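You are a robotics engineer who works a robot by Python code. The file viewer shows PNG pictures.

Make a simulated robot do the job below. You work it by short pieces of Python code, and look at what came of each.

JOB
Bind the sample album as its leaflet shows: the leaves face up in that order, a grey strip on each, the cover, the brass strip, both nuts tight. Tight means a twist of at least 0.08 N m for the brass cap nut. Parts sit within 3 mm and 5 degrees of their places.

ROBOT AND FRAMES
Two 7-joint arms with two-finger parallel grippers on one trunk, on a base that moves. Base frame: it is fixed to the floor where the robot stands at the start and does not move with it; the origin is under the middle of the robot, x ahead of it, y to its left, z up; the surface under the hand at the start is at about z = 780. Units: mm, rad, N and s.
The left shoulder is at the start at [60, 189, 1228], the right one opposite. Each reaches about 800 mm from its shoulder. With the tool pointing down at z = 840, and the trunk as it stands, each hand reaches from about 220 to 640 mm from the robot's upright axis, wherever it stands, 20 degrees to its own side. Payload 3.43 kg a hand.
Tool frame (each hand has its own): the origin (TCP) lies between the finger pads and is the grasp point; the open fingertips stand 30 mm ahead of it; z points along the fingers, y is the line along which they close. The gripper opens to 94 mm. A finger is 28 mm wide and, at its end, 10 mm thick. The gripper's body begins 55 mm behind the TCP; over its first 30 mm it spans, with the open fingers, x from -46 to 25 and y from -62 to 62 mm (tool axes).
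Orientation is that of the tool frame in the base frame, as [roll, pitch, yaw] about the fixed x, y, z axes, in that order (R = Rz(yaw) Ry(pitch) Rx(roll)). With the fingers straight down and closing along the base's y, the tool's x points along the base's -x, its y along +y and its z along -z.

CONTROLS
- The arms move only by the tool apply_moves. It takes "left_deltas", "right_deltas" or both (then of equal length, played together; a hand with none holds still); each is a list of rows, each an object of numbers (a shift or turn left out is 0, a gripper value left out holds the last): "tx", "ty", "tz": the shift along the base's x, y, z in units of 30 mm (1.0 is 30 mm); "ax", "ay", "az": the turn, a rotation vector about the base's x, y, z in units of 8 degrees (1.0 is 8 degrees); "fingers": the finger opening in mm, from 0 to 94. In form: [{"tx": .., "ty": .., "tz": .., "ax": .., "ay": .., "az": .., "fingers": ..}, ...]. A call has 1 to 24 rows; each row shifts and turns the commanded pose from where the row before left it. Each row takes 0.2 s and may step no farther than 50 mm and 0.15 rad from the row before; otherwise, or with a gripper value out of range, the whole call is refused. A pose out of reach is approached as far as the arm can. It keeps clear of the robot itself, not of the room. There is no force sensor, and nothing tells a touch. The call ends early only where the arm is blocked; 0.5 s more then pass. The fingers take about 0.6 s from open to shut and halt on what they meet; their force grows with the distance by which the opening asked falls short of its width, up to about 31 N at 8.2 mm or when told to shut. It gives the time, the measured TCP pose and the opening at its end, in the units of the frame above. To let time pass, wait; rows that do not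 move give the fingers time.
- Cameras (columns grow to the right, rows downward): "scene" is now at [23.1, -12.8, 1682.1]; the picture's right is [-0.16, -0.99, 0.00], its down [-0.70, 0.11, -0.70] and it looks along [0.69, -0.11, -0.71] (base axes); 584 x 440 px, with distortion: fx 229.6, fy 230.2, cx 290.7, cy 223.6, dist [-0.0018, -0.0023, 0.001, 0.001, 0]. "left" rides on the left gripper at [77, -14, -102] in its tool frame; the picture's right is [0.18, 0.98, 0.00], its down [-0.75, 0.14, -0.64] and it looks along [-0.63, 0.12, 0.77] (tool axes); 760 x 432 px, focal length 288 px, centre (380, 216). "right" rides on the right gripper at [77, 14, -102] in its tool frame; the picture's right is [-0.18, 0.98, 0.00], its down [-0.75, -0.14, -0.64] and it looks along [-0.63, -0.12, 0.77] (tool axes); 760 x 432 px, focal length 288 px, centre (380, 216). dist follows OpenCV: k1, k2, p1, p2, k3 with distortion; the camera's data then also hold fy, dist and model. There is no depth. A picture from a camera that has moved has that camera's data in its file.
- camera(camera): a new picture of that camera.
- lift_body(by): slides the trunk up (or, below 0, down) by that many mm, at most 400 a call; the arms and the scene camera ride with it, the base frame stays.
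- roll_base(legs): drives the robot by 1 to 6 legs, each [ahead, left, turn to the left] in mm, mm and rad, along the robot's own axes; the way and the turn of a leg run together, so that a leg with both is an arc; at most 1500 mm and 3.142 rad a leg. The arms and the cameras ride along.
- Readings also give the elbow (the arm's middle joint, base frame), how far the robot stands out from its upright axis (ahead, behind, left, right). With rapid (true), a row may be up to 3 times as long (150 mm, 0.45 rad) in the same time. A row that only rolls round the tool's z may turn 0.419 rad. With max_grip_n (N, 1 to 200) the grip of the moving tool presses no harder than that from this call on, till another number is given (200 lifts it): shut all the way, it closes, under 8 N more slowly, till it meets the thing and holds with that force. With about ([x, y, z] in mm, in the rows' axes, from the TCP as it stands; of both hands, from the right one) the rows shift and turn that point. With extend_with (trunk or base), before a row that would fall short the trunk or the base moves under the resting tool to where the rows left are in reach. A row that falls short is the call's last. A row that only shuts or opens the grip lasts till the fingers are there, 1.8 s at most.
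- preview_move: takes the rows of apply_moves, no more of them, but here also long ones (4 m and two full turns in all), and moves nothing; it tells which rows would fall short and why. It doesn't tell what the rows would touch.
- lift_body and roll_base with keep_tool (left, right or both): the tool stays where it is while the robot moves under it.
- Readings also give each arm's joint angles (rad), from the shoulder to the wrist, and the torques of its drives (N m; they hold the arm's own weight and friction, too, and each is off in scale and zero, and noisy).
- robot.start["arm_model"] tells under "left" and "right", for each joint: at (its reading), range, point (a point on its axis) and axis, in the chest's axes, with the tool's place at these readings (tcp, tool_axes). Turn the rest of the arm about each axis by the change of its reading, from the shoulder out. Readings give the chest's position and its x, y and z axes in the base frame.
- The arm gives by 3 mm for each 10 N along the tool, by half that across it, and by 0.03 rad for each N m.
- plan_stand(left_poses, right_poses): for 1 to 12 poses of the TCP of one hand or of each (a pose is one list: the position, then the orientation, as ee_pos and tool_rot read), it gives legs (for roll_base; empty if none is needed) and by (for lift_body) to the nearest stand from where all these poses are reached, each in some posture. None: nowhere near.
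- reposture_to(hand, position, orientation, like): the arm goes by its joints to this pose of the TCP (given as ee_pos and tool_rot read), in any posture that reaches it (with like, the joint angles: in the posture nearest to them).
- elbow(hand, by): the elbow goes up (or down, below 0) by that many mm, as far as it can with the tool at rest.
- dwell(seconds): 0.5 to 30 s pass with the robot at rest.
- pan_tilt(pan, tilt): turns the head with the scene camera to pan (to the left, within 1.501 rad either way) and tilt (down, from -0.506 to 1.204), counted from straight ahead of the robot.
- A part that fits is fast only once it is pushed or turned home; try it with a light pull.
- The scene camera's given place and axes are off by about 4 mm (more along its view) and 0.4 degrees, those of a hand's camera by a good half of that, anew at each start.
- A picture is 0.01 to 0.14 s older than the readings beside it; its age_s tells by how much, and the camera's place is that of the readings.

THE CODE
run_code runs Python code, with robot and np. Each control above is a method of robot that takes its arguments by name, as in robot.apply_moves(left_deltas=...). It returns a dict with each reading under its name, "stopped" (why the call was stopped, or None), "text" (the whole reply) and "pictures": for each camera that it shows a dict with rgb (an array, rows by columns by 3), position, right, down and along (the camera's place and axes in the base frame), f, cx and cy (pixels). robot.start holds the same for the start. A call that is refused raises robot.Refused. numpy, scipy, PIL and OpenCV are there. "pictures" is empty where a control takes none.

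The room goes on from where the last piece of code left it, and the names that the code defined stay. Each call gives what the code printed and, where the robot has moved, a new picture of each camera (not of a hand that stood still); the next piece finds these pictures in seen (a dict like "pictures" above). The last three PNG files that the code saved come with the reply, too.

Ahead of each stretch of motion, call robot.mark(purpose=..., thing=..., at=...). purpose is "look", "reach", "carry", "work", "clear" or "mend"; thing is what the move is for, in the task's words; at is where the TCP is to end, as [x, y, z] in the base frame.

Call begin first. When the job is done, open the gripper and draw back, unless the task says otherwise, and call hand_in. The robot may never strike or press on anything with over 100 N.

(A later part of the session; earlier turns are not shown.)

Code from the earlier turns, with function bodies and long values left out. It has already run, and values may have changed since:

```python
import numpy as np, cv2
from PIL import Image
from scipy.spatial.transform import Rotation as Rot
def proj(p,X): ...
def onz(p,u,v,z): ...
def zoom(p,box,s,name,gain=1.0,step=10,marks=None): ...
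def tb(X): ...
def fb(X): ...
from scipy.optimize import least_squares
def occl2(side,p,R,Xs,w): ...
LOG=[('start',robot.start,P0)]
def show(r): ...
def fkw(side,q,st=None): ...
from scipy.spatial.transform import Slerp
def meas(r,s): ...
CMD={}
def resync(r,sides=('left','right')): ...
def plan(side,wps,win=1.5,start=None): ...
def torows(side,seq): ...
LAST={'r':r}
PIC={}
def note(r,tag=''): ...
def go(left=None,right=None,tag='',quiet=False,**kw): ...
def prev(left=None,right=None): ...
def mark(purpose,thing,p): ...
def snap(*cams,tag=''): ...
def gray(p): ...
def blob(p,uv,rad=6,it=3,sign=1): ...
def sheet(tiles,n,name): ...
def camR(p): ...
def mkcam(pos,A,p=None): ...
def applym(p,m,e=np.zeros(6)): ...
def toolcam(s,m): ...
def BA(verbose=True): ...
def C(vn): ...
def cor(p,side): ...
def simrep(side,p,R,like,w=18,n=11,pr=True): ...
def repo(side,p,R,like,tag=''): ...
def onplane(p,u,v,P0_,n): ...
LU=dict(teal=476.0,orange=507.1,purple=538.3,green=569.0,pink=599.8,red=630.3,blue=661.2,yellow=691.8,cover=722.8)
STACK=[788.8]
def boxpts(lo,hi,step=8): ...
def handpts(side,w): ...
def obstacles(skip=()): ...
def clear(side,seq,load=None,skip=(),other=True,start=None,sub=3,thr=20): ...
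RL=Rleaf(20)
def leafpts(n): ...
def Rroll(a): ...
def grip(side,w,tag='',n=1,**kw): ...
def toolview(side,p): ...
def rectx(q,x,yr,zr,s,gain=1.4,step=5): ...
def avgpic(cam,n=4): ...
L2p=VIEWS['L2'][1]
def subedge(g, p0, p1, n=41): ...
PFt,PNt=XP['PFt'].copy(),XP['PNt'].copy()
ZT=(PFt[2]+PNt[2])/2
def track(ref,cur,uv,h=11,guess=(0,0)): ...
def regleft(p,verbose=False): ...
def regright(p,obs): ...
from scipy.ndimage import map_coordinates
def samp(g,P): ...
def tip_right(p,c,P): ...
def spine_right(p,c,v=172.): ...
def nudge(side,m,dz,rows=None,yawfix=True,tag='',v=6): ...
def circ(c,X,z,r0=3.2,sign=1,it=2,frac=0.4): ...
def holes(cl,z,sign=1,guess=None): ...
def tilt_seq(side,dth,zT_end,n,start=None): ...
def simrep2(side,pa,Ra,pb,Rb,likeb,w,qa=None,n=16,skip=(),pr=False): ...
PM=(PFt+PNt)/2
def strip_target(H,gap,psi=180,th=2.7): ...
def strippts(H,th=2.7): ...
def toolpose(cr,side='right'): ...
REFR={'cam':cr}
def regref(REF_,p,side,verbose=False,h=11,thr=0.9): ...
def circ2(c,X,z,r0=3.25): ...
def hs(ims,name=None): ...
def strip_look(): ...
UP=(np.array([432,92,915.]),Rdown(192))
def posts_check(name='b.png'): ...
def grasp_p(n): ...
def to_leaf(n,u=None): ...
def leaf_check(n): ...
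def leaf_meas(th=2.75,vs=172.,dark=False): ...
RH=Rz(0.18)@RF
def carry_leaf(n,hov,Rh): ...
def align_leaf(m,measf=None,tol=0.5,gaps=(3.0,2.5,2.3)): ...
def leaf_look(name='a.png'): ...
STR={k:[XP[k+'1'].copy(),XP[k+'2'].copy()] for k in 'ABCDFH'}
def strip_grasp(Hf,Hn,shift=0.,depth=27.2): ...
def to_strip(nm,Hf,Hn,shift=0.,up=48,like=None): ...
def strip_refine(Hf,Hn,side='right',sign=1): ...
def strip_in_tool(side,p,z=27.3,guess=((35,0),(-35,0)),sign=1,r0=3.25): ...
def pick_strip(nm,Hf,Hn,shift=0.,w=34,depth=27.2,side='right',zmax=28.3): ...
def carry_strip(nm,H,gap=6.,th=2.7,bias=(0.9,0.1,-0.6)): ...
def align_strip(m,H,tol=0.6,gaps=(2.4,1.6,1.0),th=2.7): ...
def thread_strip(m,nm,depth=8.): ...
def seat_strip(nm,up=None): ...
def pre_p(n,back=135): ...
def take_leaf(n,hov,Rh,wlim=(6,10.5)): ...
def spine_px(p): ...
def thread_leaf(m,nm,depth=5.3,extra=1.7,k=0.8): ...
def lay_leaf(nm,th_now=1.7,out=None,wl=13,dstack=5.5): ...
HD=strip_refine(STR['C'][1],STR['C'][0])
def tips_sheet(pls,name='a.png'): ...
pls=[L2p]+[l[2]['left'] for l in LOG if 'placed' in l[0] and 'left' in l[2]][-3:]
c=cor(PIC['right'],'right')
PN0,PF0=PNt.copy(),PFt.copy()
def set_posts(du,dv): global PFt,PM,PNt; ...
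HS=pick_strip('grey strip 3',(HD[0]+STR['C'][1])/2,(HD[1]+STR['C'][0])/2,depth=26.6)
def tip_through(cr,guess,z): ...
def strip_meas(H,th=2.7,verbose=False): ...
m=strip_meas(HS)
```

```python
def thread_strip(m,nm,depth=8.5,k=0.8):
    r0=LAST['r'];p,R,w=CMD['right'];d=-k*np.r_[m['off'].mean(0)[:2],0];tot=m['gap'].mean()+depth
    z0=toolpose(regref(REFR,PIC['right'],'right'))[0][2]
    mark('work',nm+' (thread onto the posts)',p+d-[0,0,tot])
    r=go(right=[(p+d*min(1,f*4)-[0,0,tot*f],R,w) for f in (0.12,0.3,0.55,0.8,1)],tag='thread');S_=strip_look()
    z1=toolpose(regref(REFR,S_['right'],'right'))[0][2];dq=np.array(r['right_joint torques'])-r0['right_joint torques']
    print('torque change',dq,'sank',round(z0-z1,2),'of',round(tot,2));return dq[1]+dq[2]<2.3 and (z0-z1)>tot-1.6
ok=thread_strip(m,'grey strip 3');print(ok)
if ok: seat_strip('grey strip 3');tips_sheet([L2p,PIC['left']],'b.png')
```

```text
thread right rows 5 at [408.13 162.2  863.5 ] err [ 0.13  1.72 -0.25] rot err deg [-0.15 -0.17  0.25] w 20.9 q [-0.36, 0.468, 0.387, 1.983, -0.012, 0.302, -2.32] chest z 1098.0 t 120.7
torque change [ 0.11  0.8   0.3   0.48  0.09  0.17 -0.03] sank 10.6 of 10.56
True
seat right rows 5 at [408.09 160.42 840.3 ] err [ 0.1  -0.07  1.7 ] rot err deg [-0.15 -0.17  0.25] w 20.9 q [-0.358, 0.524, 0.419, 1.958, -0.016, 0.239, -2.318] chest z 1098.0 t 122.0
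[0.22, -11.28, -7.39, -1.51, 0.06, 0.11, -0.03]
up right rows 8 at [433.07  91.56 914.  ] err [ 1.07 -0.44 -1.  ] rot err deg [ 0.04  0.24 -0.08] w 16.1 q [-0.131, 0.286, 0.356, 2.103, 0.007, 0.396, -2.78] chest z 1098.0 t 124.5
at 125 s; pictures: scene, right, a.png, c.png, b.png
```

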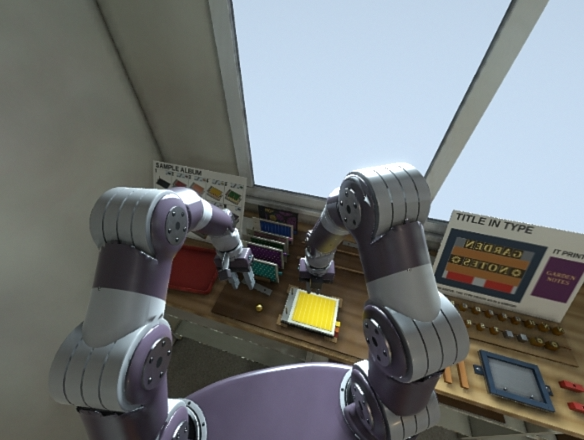

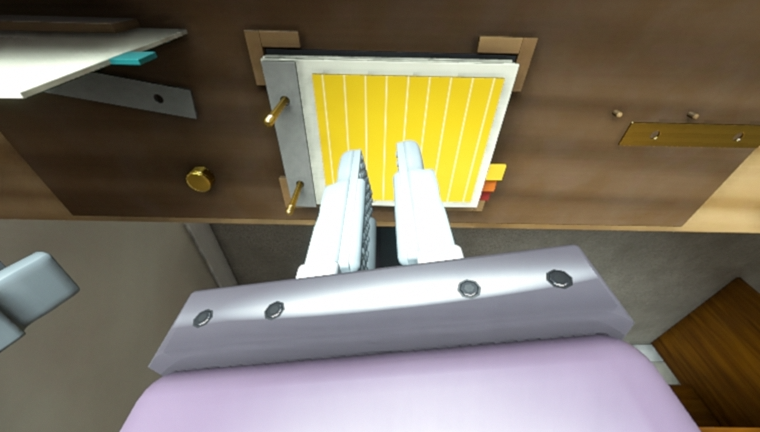

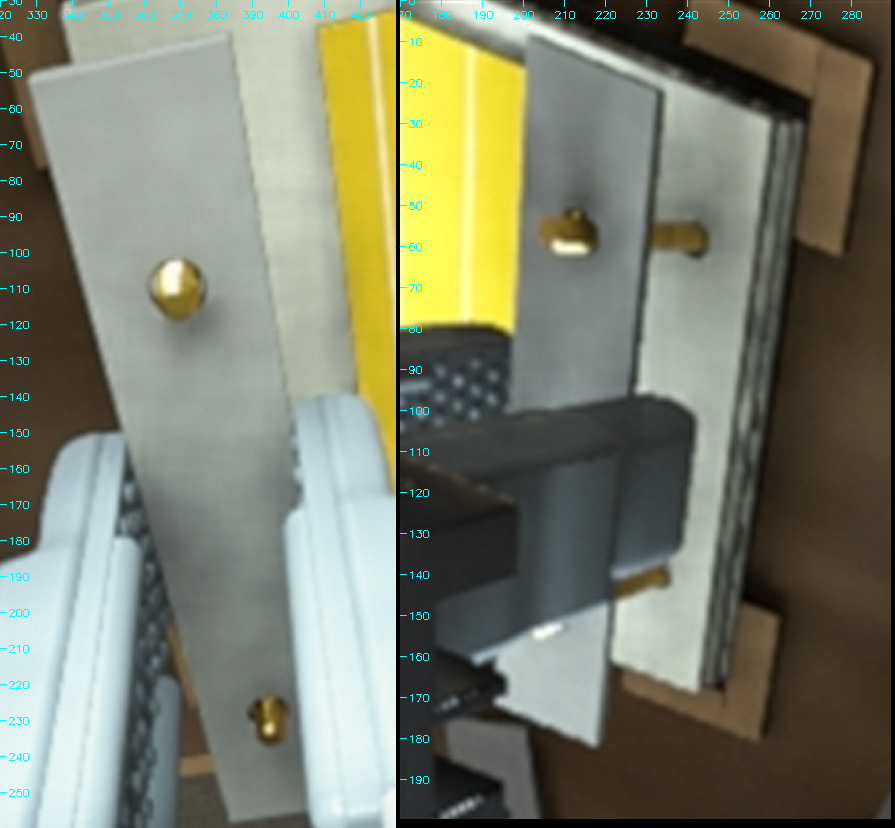

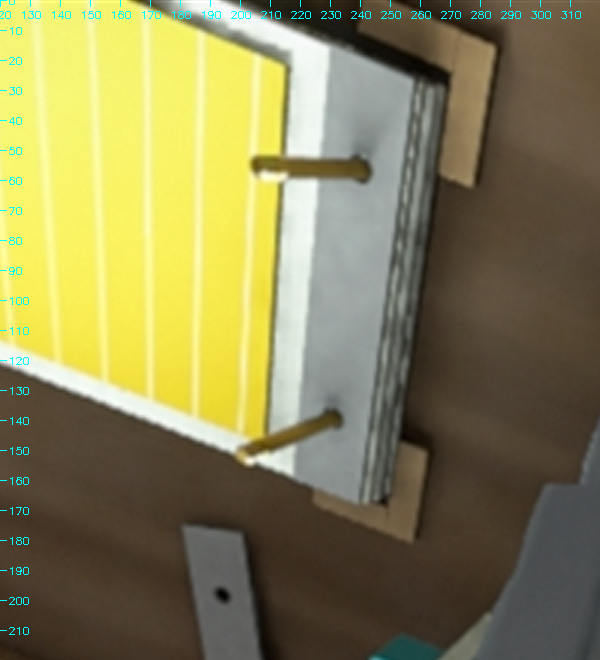

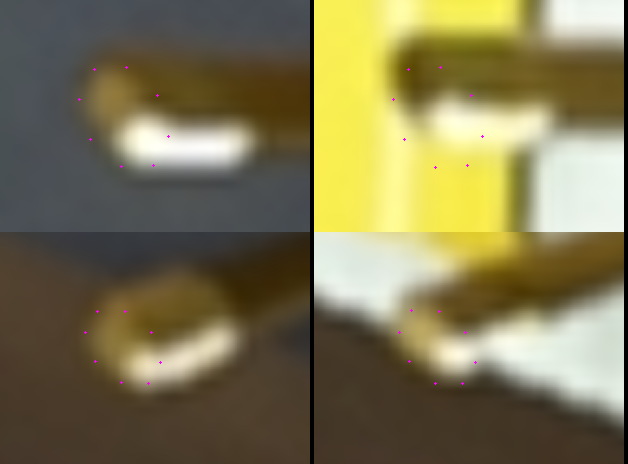

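```python
set_posts(-0.8,-0.55)
def pre_p(n,back=125): return grasp_p(n)-RL[:,2]*back
def edge_u(n):
    """leaf's u from the right picture: top edge centre line"""
    pr=PIC['right'];c=cor(pr,'right');g=gray(pr);m=proj(c,fb([LU[n]+0.3,222.5,890]));return m
to_leaf('green');leaf_check('green');im0=np.array(Image.open('a.png'));Image.fromarray(im0).save('c.png')
take_leaf('green',np.array([434.6,24.4,855.5]),RH)
m=leaf_meas();m=align_leaf(m,gaps=(2.8,))
```

```text
q0 [-0.14  0.29  0.36  2.1  -0.    0.39 -2.77] 0.0 q1 [ 0.42  0.57  0.86  1.28 -1.7  -1.24 -2.69] 0.0 len 281.0 box [432.    92.   904.42] [631.48 146.13 918.75]
clear 15 {('hand', 'green'): (38.3, 12), ('hand', 'pink'): (28.5, 11), ('hand', 'blue'): (37.1, 9)}
pre green right at [569.58 127.31 918.3 ] err [-0.62 -0.23 -0.45] rot err [-0.16 -0.07  0.11] q [0.419, 0.579, 0.794, 1.351, -1.695, -1.239, -2.702] chest 1092.8 t 127.4
clear 9 {('hand', 'purple'): (4.9, 4), ('hand', 'pink'): (2.6, 8)}
clear 22 {('hand', 'stack'): (7.7, 21), ('load', 'board'): (1.5, 0), ('load', 'bench'): (7.0, 0), ('load', 'postF'): (8.7, 21), ('load', 'postN'): (8.7, 21), ('load', 'comb'): (0.0, 0)}
31 rows: every row is in reach
at green right rows 9 at [570.07 245.21 876.  ] err [-0.13  0.21  0.  ] rot err deg [-0.33  0.01  0.16] w 16.1 q [0.129, 0.757, 0.782, 1.18, -1.433, -1.121, -2.695] chest z 1092.8 t 129.4
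close right rows 1 at [570.06 244.76 876.2 ] err [-0.14 -0.24  0.2 ] rot err deg [0.02 0.15 0.08] w 9.1 q [0.131, 0.759, 0.782, 1.178, -1.431, -1.126, -2.695] chest z 1092.9 t 130.0
hover right rows 22 at [435.17  24.2  855.2 ] err [ 0.57 -0.2  -0.3 ] rot err deg [ 0.09  0.4  -0.12] w 9.0 q [0.721, 0.998, 0.716, 1.356, -2.197, -1.614, -1.511] chest z 1092.8 t 134.9
gap [4.28 4.51] off near [ 1.31 -0.42] far [1.52 0.02] yaw 0.36 | by spacing gap 4.87 [(3.1, 0.05), (2.95, 0.06)]
align right rows 2 at [433.62  25.13 853.3 ] err [ 1.3   0.69 -0.72] rot err deg [0.09 0.4  0.18] w 9.0 q [0.723, 1.0, 0.721, 1.358, -2.199, -1.611, -1.517] chest z 1092.8 t 135.6
gap [3.6  3.39] off near [-0.96 -0.65] far [-0.62 -0.11] yaw 0.44 | by spacing gap 4.34 [(3.22, 0.07), (2.95, 0.06)]
at 136 s; pictures: scene, right, c.png, b.png, a.png
```

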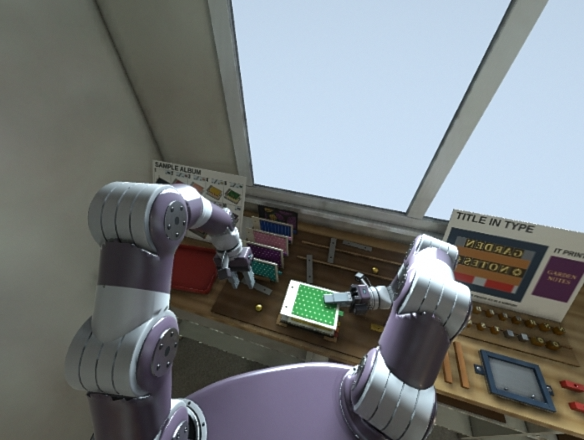

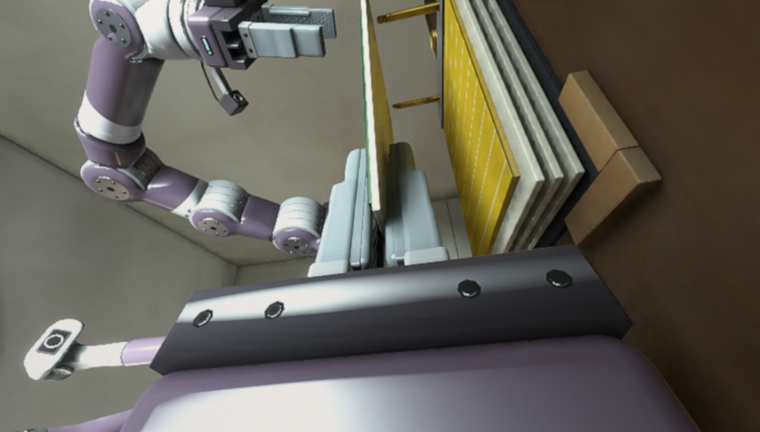

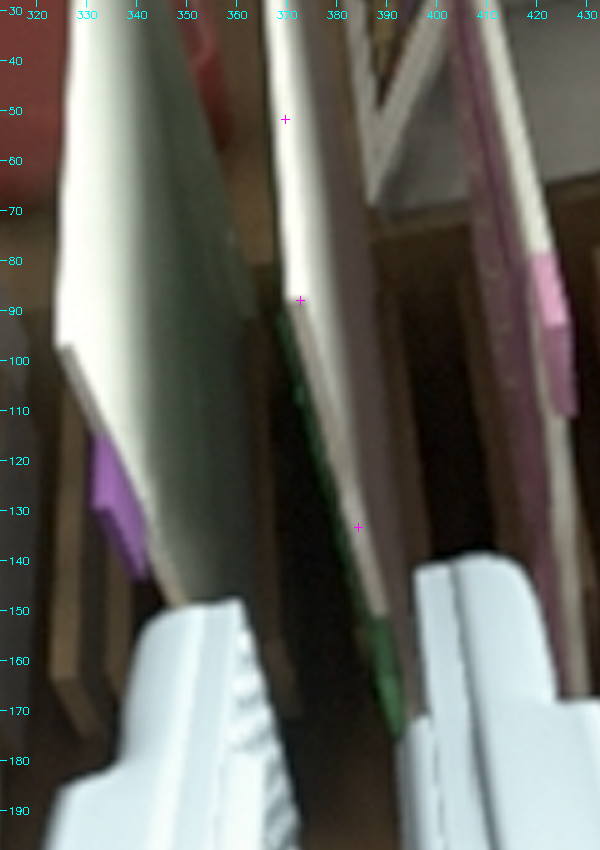

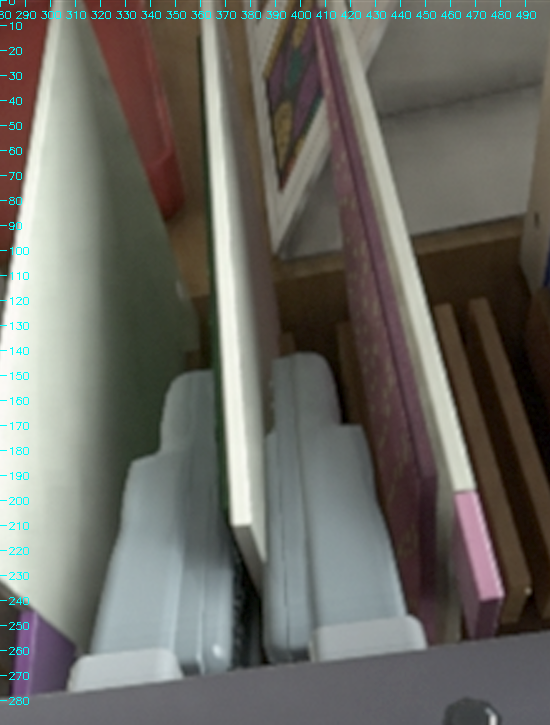

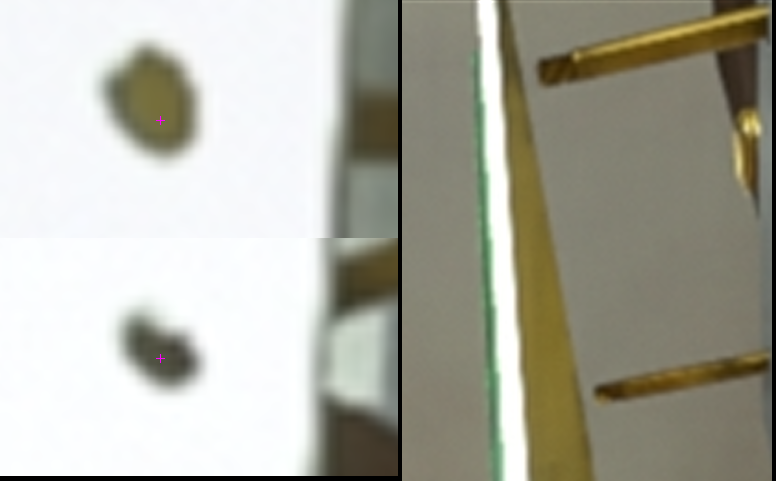

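```python
m['off'][1,:2]=[-0.85,-0.35]
fl=thread_leaf(m,'green leaf',k=0.9)
```

```text
thread right rows 6 at [433.36  25.22 845.7 ] err [0.22 0.2  0.48] rot err deg [ 0.08 -0.1   0.19] w 9.0 q [0.723, 1.007, 0.721, 1.349, -2.199, -1.58, -1.511] chest z 1092.9 t 137.1
[0.09, -12.68, -6.19, -0.26, -0.01, -1.15, 0.06]
flex px [ 0.02 -0.05  0.07 -0.07  0.13]
at 137 s; pictures: scene, right, a.png
```

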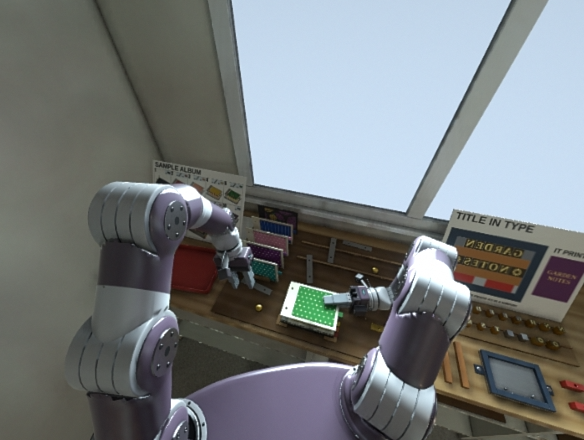

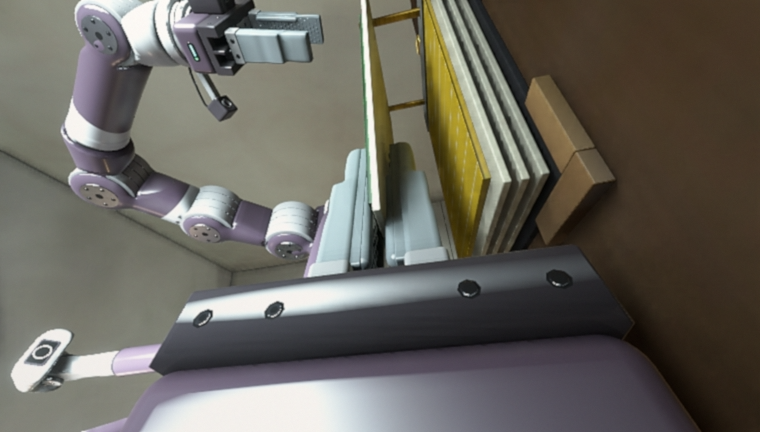

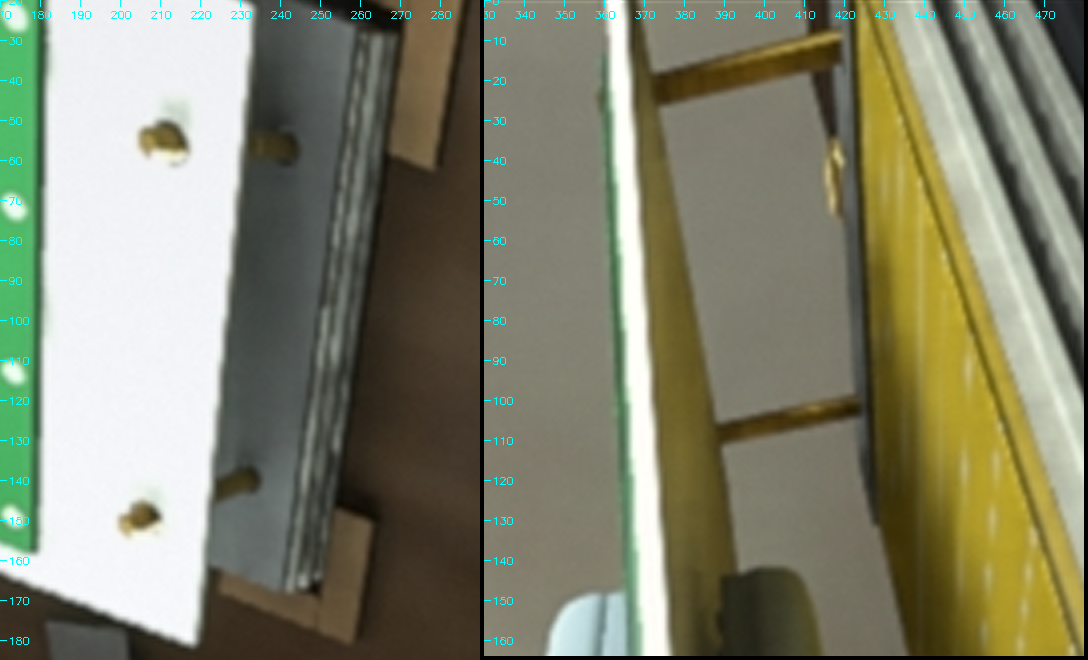

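```python
lay_leaf('green leaf');tips_sheet([L2p,PIC['left']],'c.png')
g,R=strip_grasp(STR['A'][1],STR['A'][0])
for p in (g-R[:,2]*48,g-R[:,2]*60+[-20,-40,0]):
    simrep2('right',*CMD['right'][:2],p,R,[0,0.65,0.3,1.6,0,0.5,-2.9],34)
```

```text
lower right rows 8 at [432.53  26.71 844.1 ] err [-0.6  -0.64  0.1 ] rot err deg [0.18 0.19 0.27] w 31.1 q [0.707, 0.911, 0.737, 1.421, -2.194, -1.45, -1.45] chest z 1092.8 t 139.5
[0.47, -12.21, -6.83, -0.7, 0.08, -1.15, -0.01] 10 30.799999999999955
clear 10 {('hand', 'stack'): (6.6, 0)}
out right rows 10 at [440.15 -73.58 881.7 ] err [ 0.15 -1.58 -0.3 ] rot err deg [-0.1   0.19 -0.04] w 34.2 q [0.827, 0.499, 0.67, 1.641, -2.566, -1.11, -0.997] chest z 1092.8 t 142.2
q0 [ 0.83  0.5   0.67  1.64 -2.57 -1.11 -1.  ] 0.0 q1 [-0.05  0.64  0.32  1.63 -0.04  0.48 -2.86] 0.0 len 403.0 box [440.  -72.  868.5] [669.01 125.28 882.  ]
clear 15 {('hand', 'board'): (42.1, 2), ('hand', 'stack'): (44.0, 0), ('hand', 'rails'): (27.3, 3), ('hand', 'purple'): (35.8, 14), ('hand', 'pink'): (43.7, 14)}
q0 [ 0.83  0.5   0.67  1.64 -2.57 -1.11 -1.  ] 0.0 q1 [ 0.02  0.51  0.36  1.78 -0.03  0.41 -2.93] 0.0 len 357.0 box [440.   -72.   874.52] [646.46  85.05 884.12]
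clear 15 {('hand', 'stack'): (44.2, 1), ('hand', 'rails'): (34.1, 4)}
at 142 s; pictures: scene, right, a.png, c.png
```

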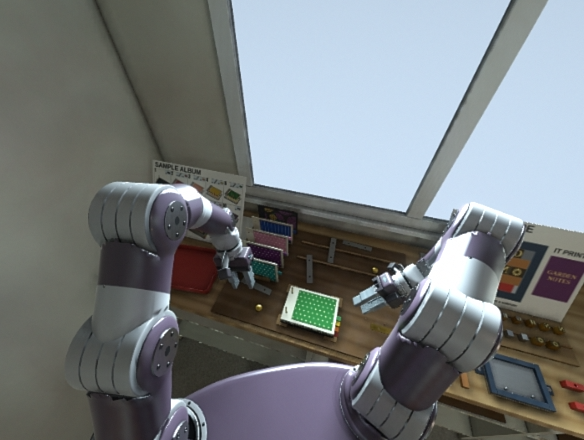

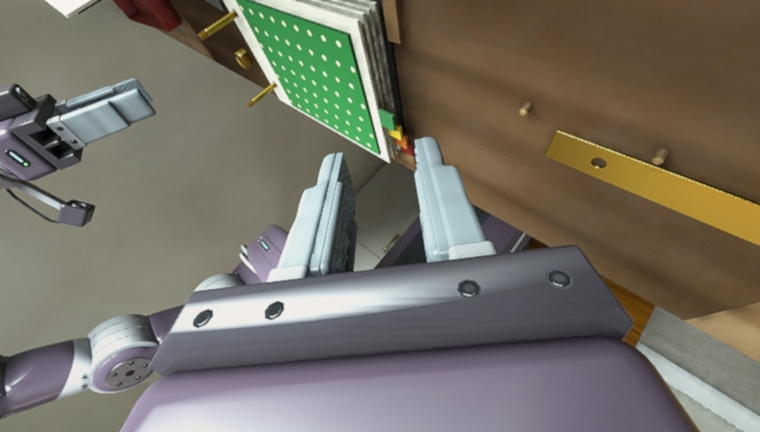

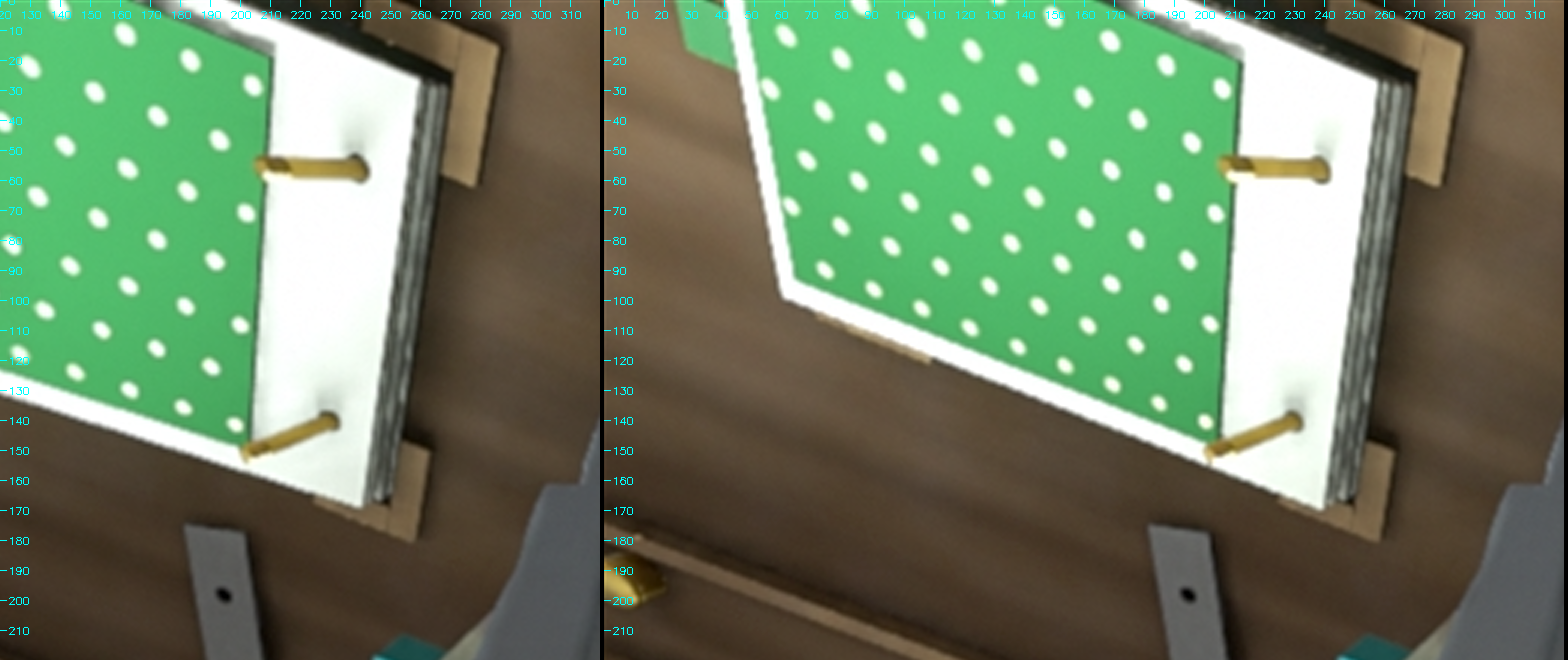

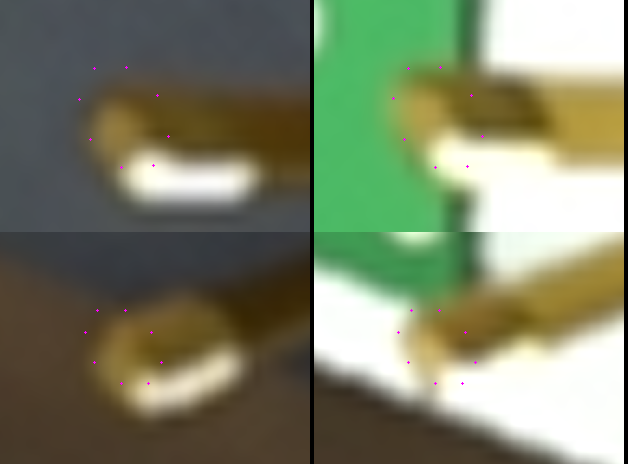

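```python
cl=regleft(PIC['left']);print('stack top at hole',onplane(cl,239.3,56.3,PNt,[0,1,0]),onplane(cl,229.7,140.3,PFt,[0,1,0]),'expected',STACK[0]-2.75)
to_strip('grey strip 4',STR['A'][1],STR['A'][0],like=[-0.05,0.64,0.32,1.63,0,0.48,-2.86]);HD=strip_refine(STR['A'][1],STR['A'][0])
```

```text
stack top at hole [372.19 160.47 808.14] [442.41 160.12 809.03] expected 809.35
q0 [ 0.83  0.5   0.67  1.64 -2.57 -1.11 -1.  ] 0.0 q1 [-0.05  0.64  0.32  1.63 -0.04  0.48 -2.86] 0.0 len 403.0 box [440.  -72.  868.5] [669.02 125.28 882.  ]
clear 15 {('hand', 'board'): (42.1, 2), ('hand', 'stack'): (44.0, 0), ('hand', 'rails'): (27.3, 3), ('hand', 'purple'): (35.8, 14), ('hand', 'pink'): (43.7, 14)}
pre grey strip 4 right at [558.89 125.09 868.8 ] err [-1.1  -0.19 -0.51] rot err [-0.05 -0.17  0.  ] q [-0.051, 0.648, 0.284, 1.667, -0.054, 0.464, -2.847] chest 1095.1 t 145.2
hole [598.71 135.19 797.08] [-0.79 -0.09  0.  ] 3.15 0.0 48
hole [531.15 118.22 791.6 ] [-0.73  0.05  0.  ] 3.15 0.05 48
spacing 69.87619741173683
at 145 s; pictures: scene, right, b.png
```

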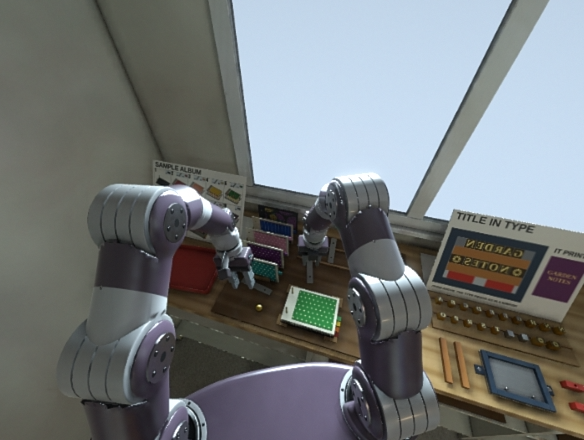

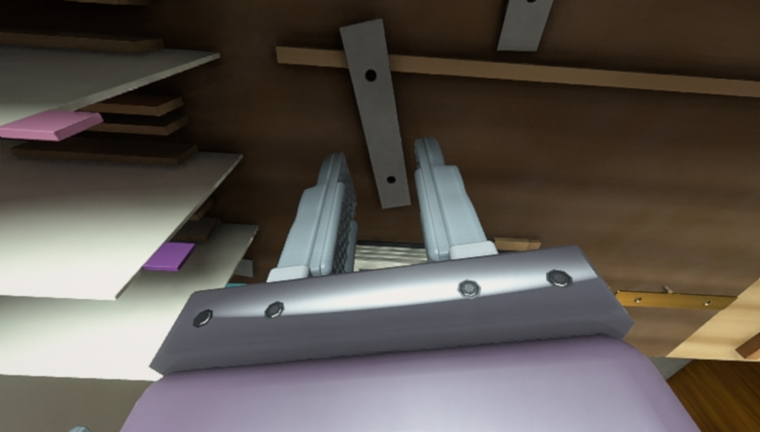

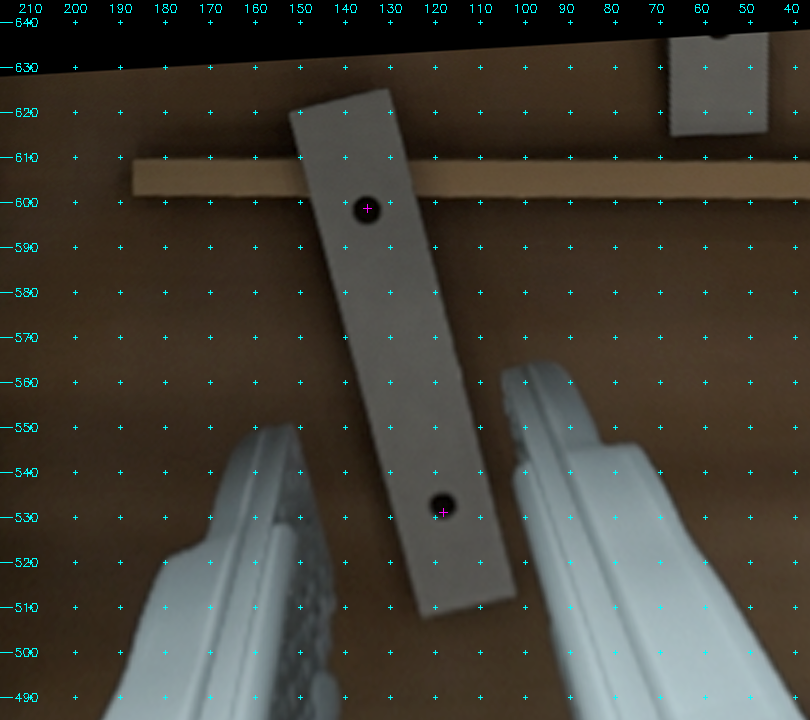

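```python
def carry_strip(nm,H,gap=5.5,th=2.7,bias=(-1.0,-0.5,-0.6),mid=None):
    pT,RT=strip_target(H,gap,th=th);pT=pT+bias;p,R,w=CMD['right']
    d=pT-p;d[2]=0;L_=np.linalg.norm(d);e=d/L_
    Rm=Slerp([0,1],Rot.from_matrix([R,RT]))(0.75).as_matrix()
    s=plan('right',[(p-R[:,2]*24,R,0,12)]+(mid or [(np.r_[(pT-e*min(115,0.72*L_))[:2],897],Rm,0,38)])+[(pT+[0,0,13],RT,0,30),(pT,RT,0,6)])
    o=clear('right',s,strippts(H,th),thr=10);t=prev(right=s);assert 'every row' in t and all(v[0]>3 for k,v in o.items() if v[1]>2)
    mark('carry',nm,pT);go(right=s,tag='strip hover')
HS=pick_strip('grey strip 4',(HD[0]+STR['A'][1])/2,(HD[1]+STR['A'][0])/2,depth=27.3)
carry_strip('grey strip 4',HS)
m=strip_meas(HS)
if np.linalg.norm(m['off'],axis=1).max()>0.6: nudge('right',m,2.0-m['gap'].min(),yawfix=abs(m['yaw'])>0.5,tag='align',v=2.5);m=strip_meas(HS)
```

```text
down right rows 6 at [562.45 126.46 821.6 ] err [-0.79  0.27  0.04] rot err deg [-0.05 -0.17  0.05] w 34.2 q [-0.051, 0.766, 0.319, 1.6, -0.061, 0.377, -2.838] chest z 1097.2 t 146.7
[-0.29, -15.27, -8.69, -2.89, -0.04, -0.06, 0.02]
[ 35.37   0.35  26.02 -34.63   0.26  26.02] [(3.26, 0.04, 48), (3.3, 0.05, 48)]
close right rows 1 at [562.   126.24 821.7 ] err [-1.24  0.05  0.14] rot err deg [-0.23  0.08  0.1 ] w 21.3 q [-0.049, 0.768, 0.318, 1.599, -0.058, 0.382, -2.841] chest z 1097.2 t 147.7
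[ 35.52   0.07  26.01 -34.48  -0.13  26.01] [(3.3, 0.05, 48), (3.31, 0.04, 48)]
clear 12 {('hand', 'board'): (6.4, 0), ('load', 'board'): (4.1, 0), ('load', 'bench'): (9.6, 0), ('load', 'postF'): (4.5, 11), ('load', 'postN'): (4.5, 11), ('load', 'rails'): (0.0, 0)}
12 rows: every row is in reach
strip hover right rows 12 at [404.8  161.06 878.5 ] err [-0.8   1.29 -0.68] rot err deg [ 0.03 -0.    0.01] w 21.3 q [-0.367, 0.391, 0.405, 1.986, -0.005, 0.356, -2.327] chest z 1092.2 t 150.6
tip [-0.94  0.57] 2.74 0.03 17 right off [-1.14  1.12 -1.1   1.07] left off [-0.93  1.41] 3.36 z 852.5 851.7 -> off [-1.02  1.21 -1.02  1.16] gap 3.83 yaw -0.04
align right rows 2 at [405.32 160.2  877.  ] err [-1.31  1.61 -0.34] rot err deg [ 0.03 -0.    0.12] w 21.3 q [-0.361, 0.394, 0.407, 1.984, -0.003, 0.353, -2.334] chest z 1092.2 t 151.1
tip [-0.02  0.29] 2.28 0.03 25 right off [-0.18 -0.54 -0.14 -0.17] left off [-0.4   0.38] 3.34 z 852.3 849.7 -> off [-0.28 -0.26 -0.28  0.1 ] gap 2.7 yaw 0.3
at 151 s; pictures: scene, right, b.png, a.png
```

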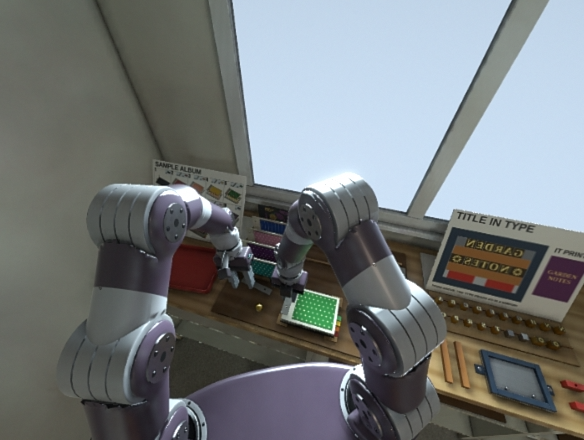

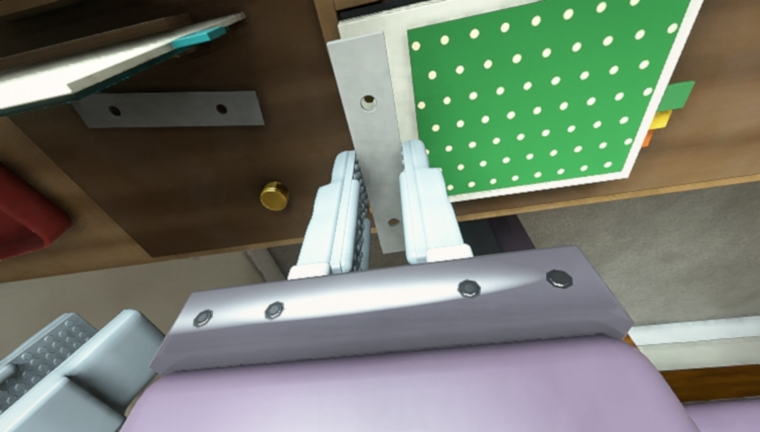

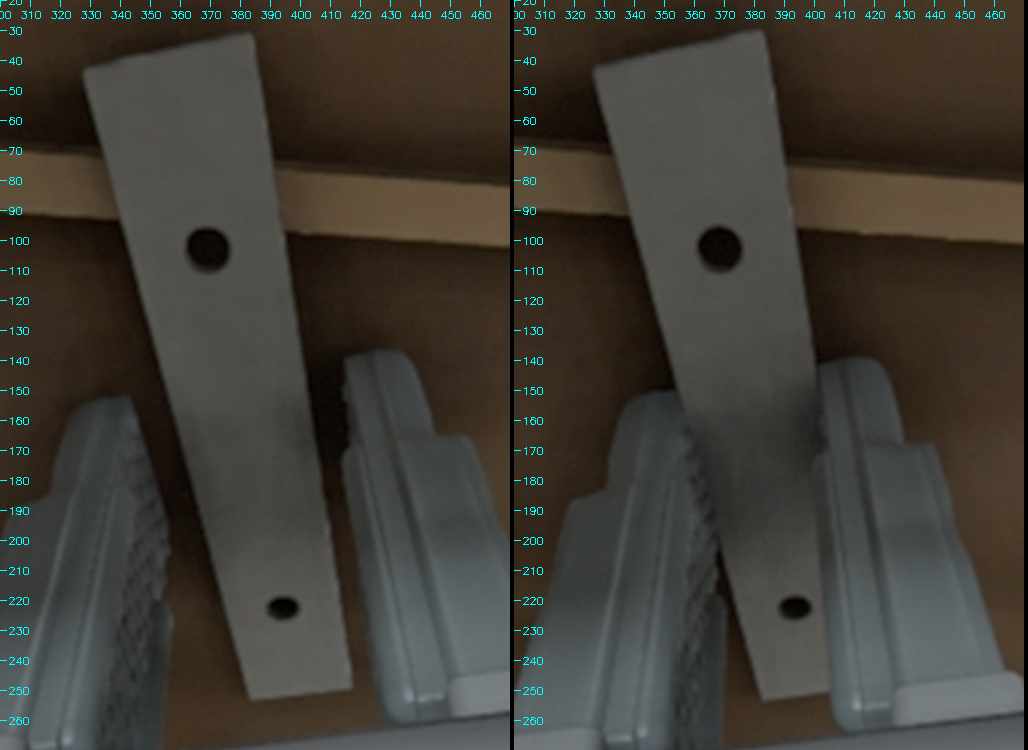

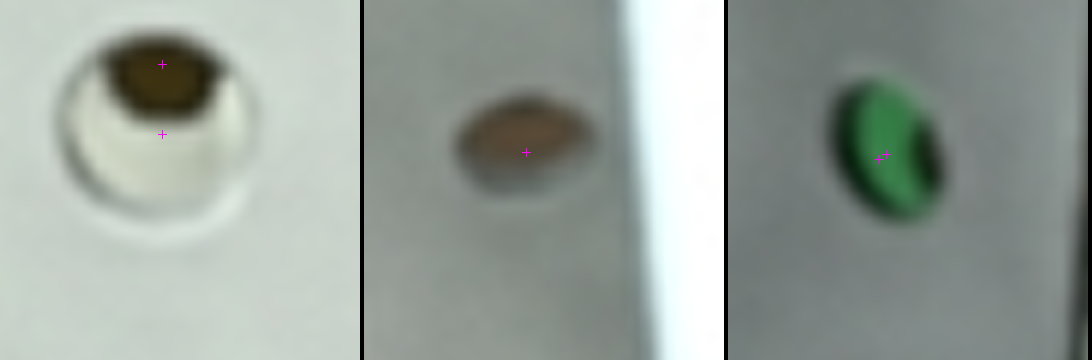

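```python
ok=thread_strip(m,'grey strip 4');print(ok)
if ok: seat_strip('grey strip 4');tips_sheet([PIC['left']],'b.png')
```

```text
thread right rows 5 at [406.8  160.35 867.6 ] err [-0.05  1.7   1.45] rot err deg [ 0.21  0.11 -0.05] w 21.3 q [-0.351, 0.419, 0.417, 1.972, 0.009, 0.33, -2.353] chest z 1092.2 t 152.5
torque change [-0.18  2.85  3.    1.81  0.04 -0.05 -0.03] sank 9.53 of 11.2
False
at 152 s; pictures: scene, right, a.png
```

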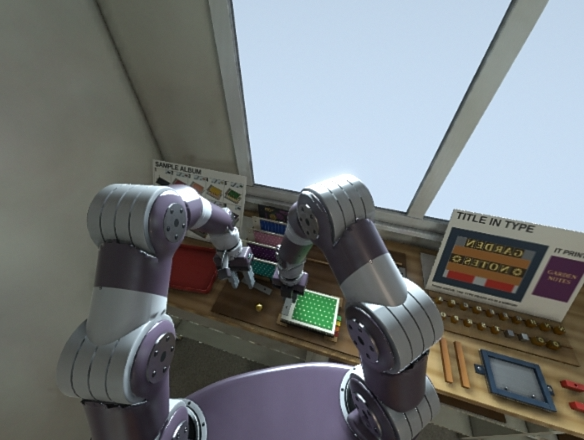

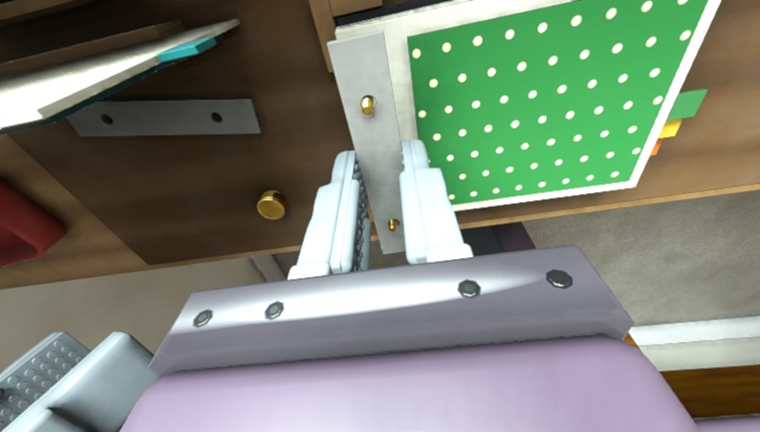

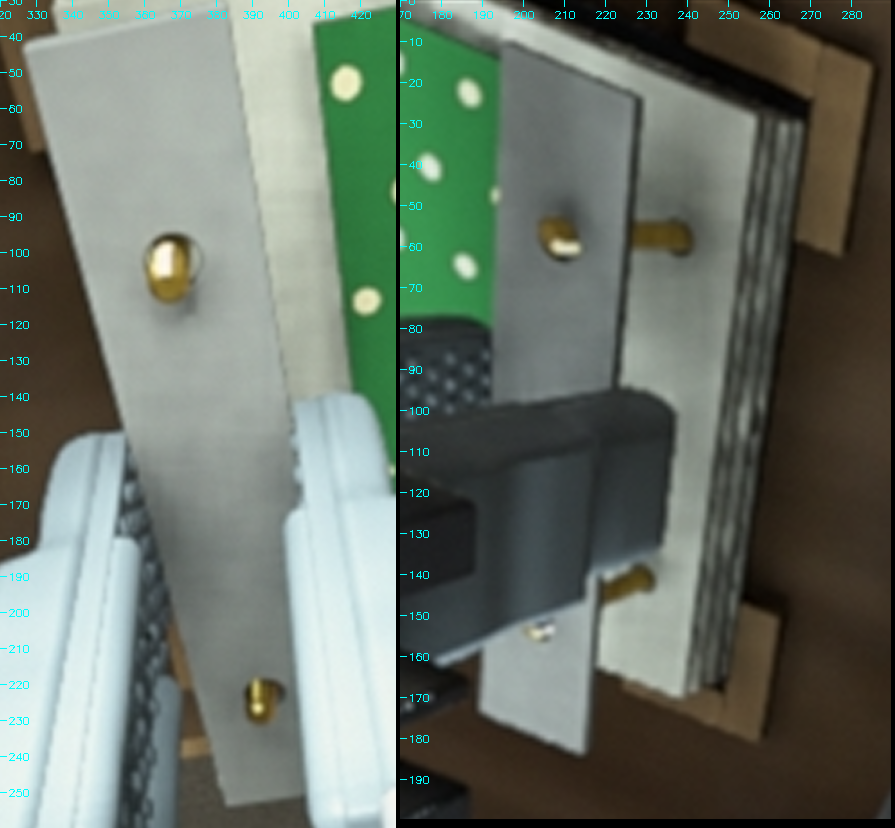

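```python
def ease(nm,d,side='right',lift=1.0):
    p,R,w=CMD[side];d=np.r_[d,0.];mark('mend',nm+' (caught on the posts)',p+d-[0,0,1.5])
    r=go(**{side:[(p+d*f+[0,0,z],R,w) for f,z in ((0.3,lift),(0.6,lift),(0.9,lift-0.6),(1.1,lift-1.4),(1.0,lift-2.4))]},tag='ease');print(r[side+'_joint torques']);return strip_look()
S_=ease('grey strip 4',[-0.9,1.1])
```

```text
ease right rows 5 at [405.8  159.65 864.6 ] err [-0.15 -0.1  -0.15] rot err deg [ 0.15  0.11 -0.05] w 21.3 q [-0.36, 0.424, 0.424, 1.97, 0.003, 0.321, -2.339] chest z 1091.8 t 154.0
[0.48, -11.31, -7.89, -2.47, 0.04, 0.05, 0.02]
at 154 s; pictures: scene, right, a.png
```

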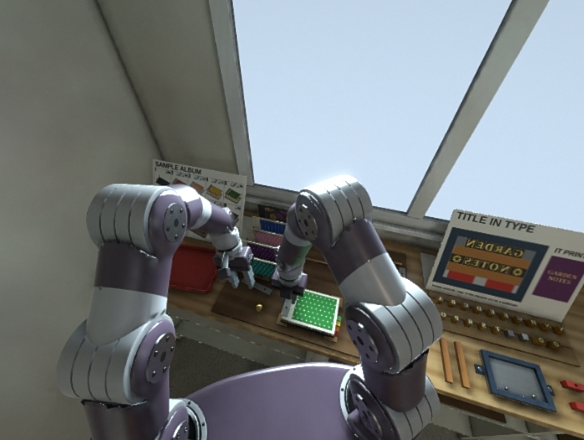

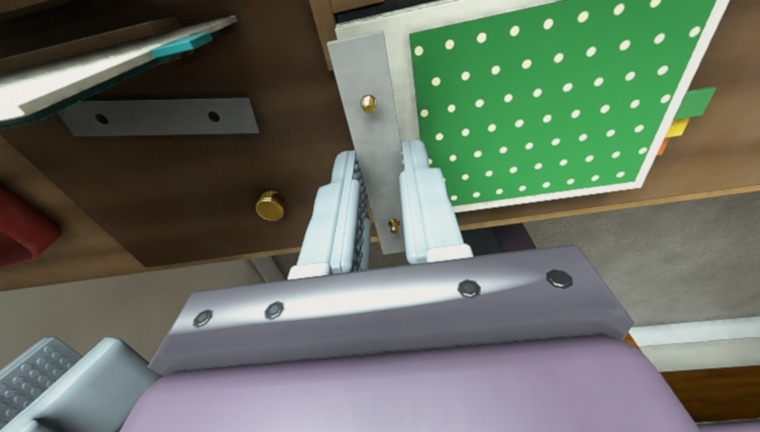

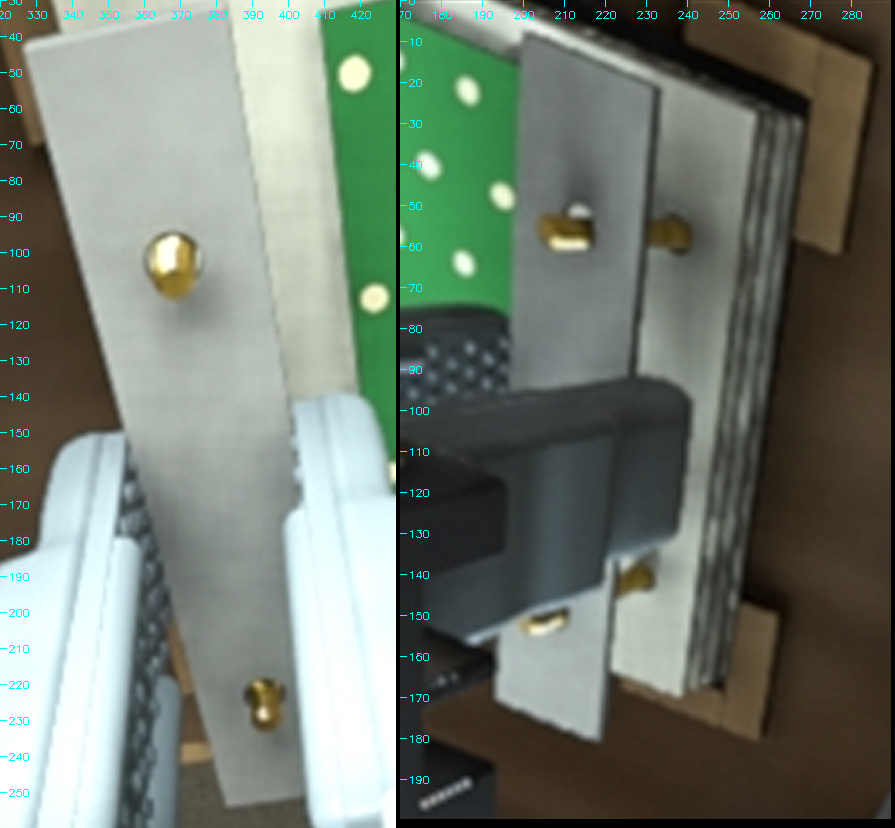

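```python
def seat_strip(nm,up=None,d=(0,0)):
    p,R,w=CMD['right'];pd=np.array([p[0]+d[0],p[1]+d[1],STACK[0]+32]);up=up or UP
    mark('carry',nm+' (down the posts)',pd)
    if p[2]-pd[2]>1:
        r=go(right=plan('right',[(pd+[0,0,min(8,(p[2]-pd[2])/2)],R,0,10),(pd,R,0,5)],win=1.2),tag='seat');print(r['right_joint torques'])
        assert abs(meas(r,'right')[0][2]-pd[2])<2.8
    else: pd=p
    mark('clear',nm,up[0])
    s=[(pd,R,30)]+plan('right',[(np.r_[pd[:2],890],R,30,24),(up[0],up[1],16,30)],start=(pd,R,30))
    go(right=s,tag='up',max_grip_n=200)
    S_=snap('left','right',tag=nm+' placed');zoom(S_['left'],(120,0,320,220),3,'c.png',gain=1.1)
seat_strip('grey strip 4',d=(0.6,0));tips_sheet([PIC['left']],'b.png')
to_leaf('teal');leaf_check('teal')
g=grasp_p('teal');t=prev(right=plan('right',[(g-RL[:,2]*62,RL,16,26),(g,RL,16,15)]))
```

```text
seat right rows 5 at [405.39 159.12 845.8 ] err [-1.16 -0.63  1.7 ] rot err deg [ 0.15  0.11 -0.05] w 21.3 q [-0.356, 0.469, 0.447, 1.95, 0.005, 0.274, -2.344] chest z 1091.8 t 155.4
[0.25, -11.1, -7.9, -2.64, -0.02, 0.17, 0.05]
up right rows 7 at [431.33  91.73 913.6 ] err [-0.67 -0.27 -1.4 ] rot err deg [0.07 0.13 0.15] w 15.7 q [-0.138, 0.248, 0.387, 2.087, 0.003, 0.419, -2.773] chest z 1091.8 t 157.7
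q0 [-0.14  0.25  0.39  2.08 -0.    0.42 -2.77] 0.0 q1 [ 0.41  0.14  1.3   1.4  -1.65 -1.23 -2.81] 0.0 len 256.0 box [432.    88.35 900.04] [572.93 134.33 918.75]
clear 15 {('hand', 'purple'): (38.4, 11), ('hand', 'teal'): (43.4, 13)}
pre teal right at [478.73 127.08 919.5 ] err [ 1.53 -0.46  0.75] rot err [ 0.02  0.03 -0.19] q [0.412, 0.141, 1.297, 1.403, -1.642, -1.227, -2.824] chest 1094.0 t 160.0
9 rows: every row is in reach
at 160 s; pictures: scene, right, c.png, b.png, a.png
```

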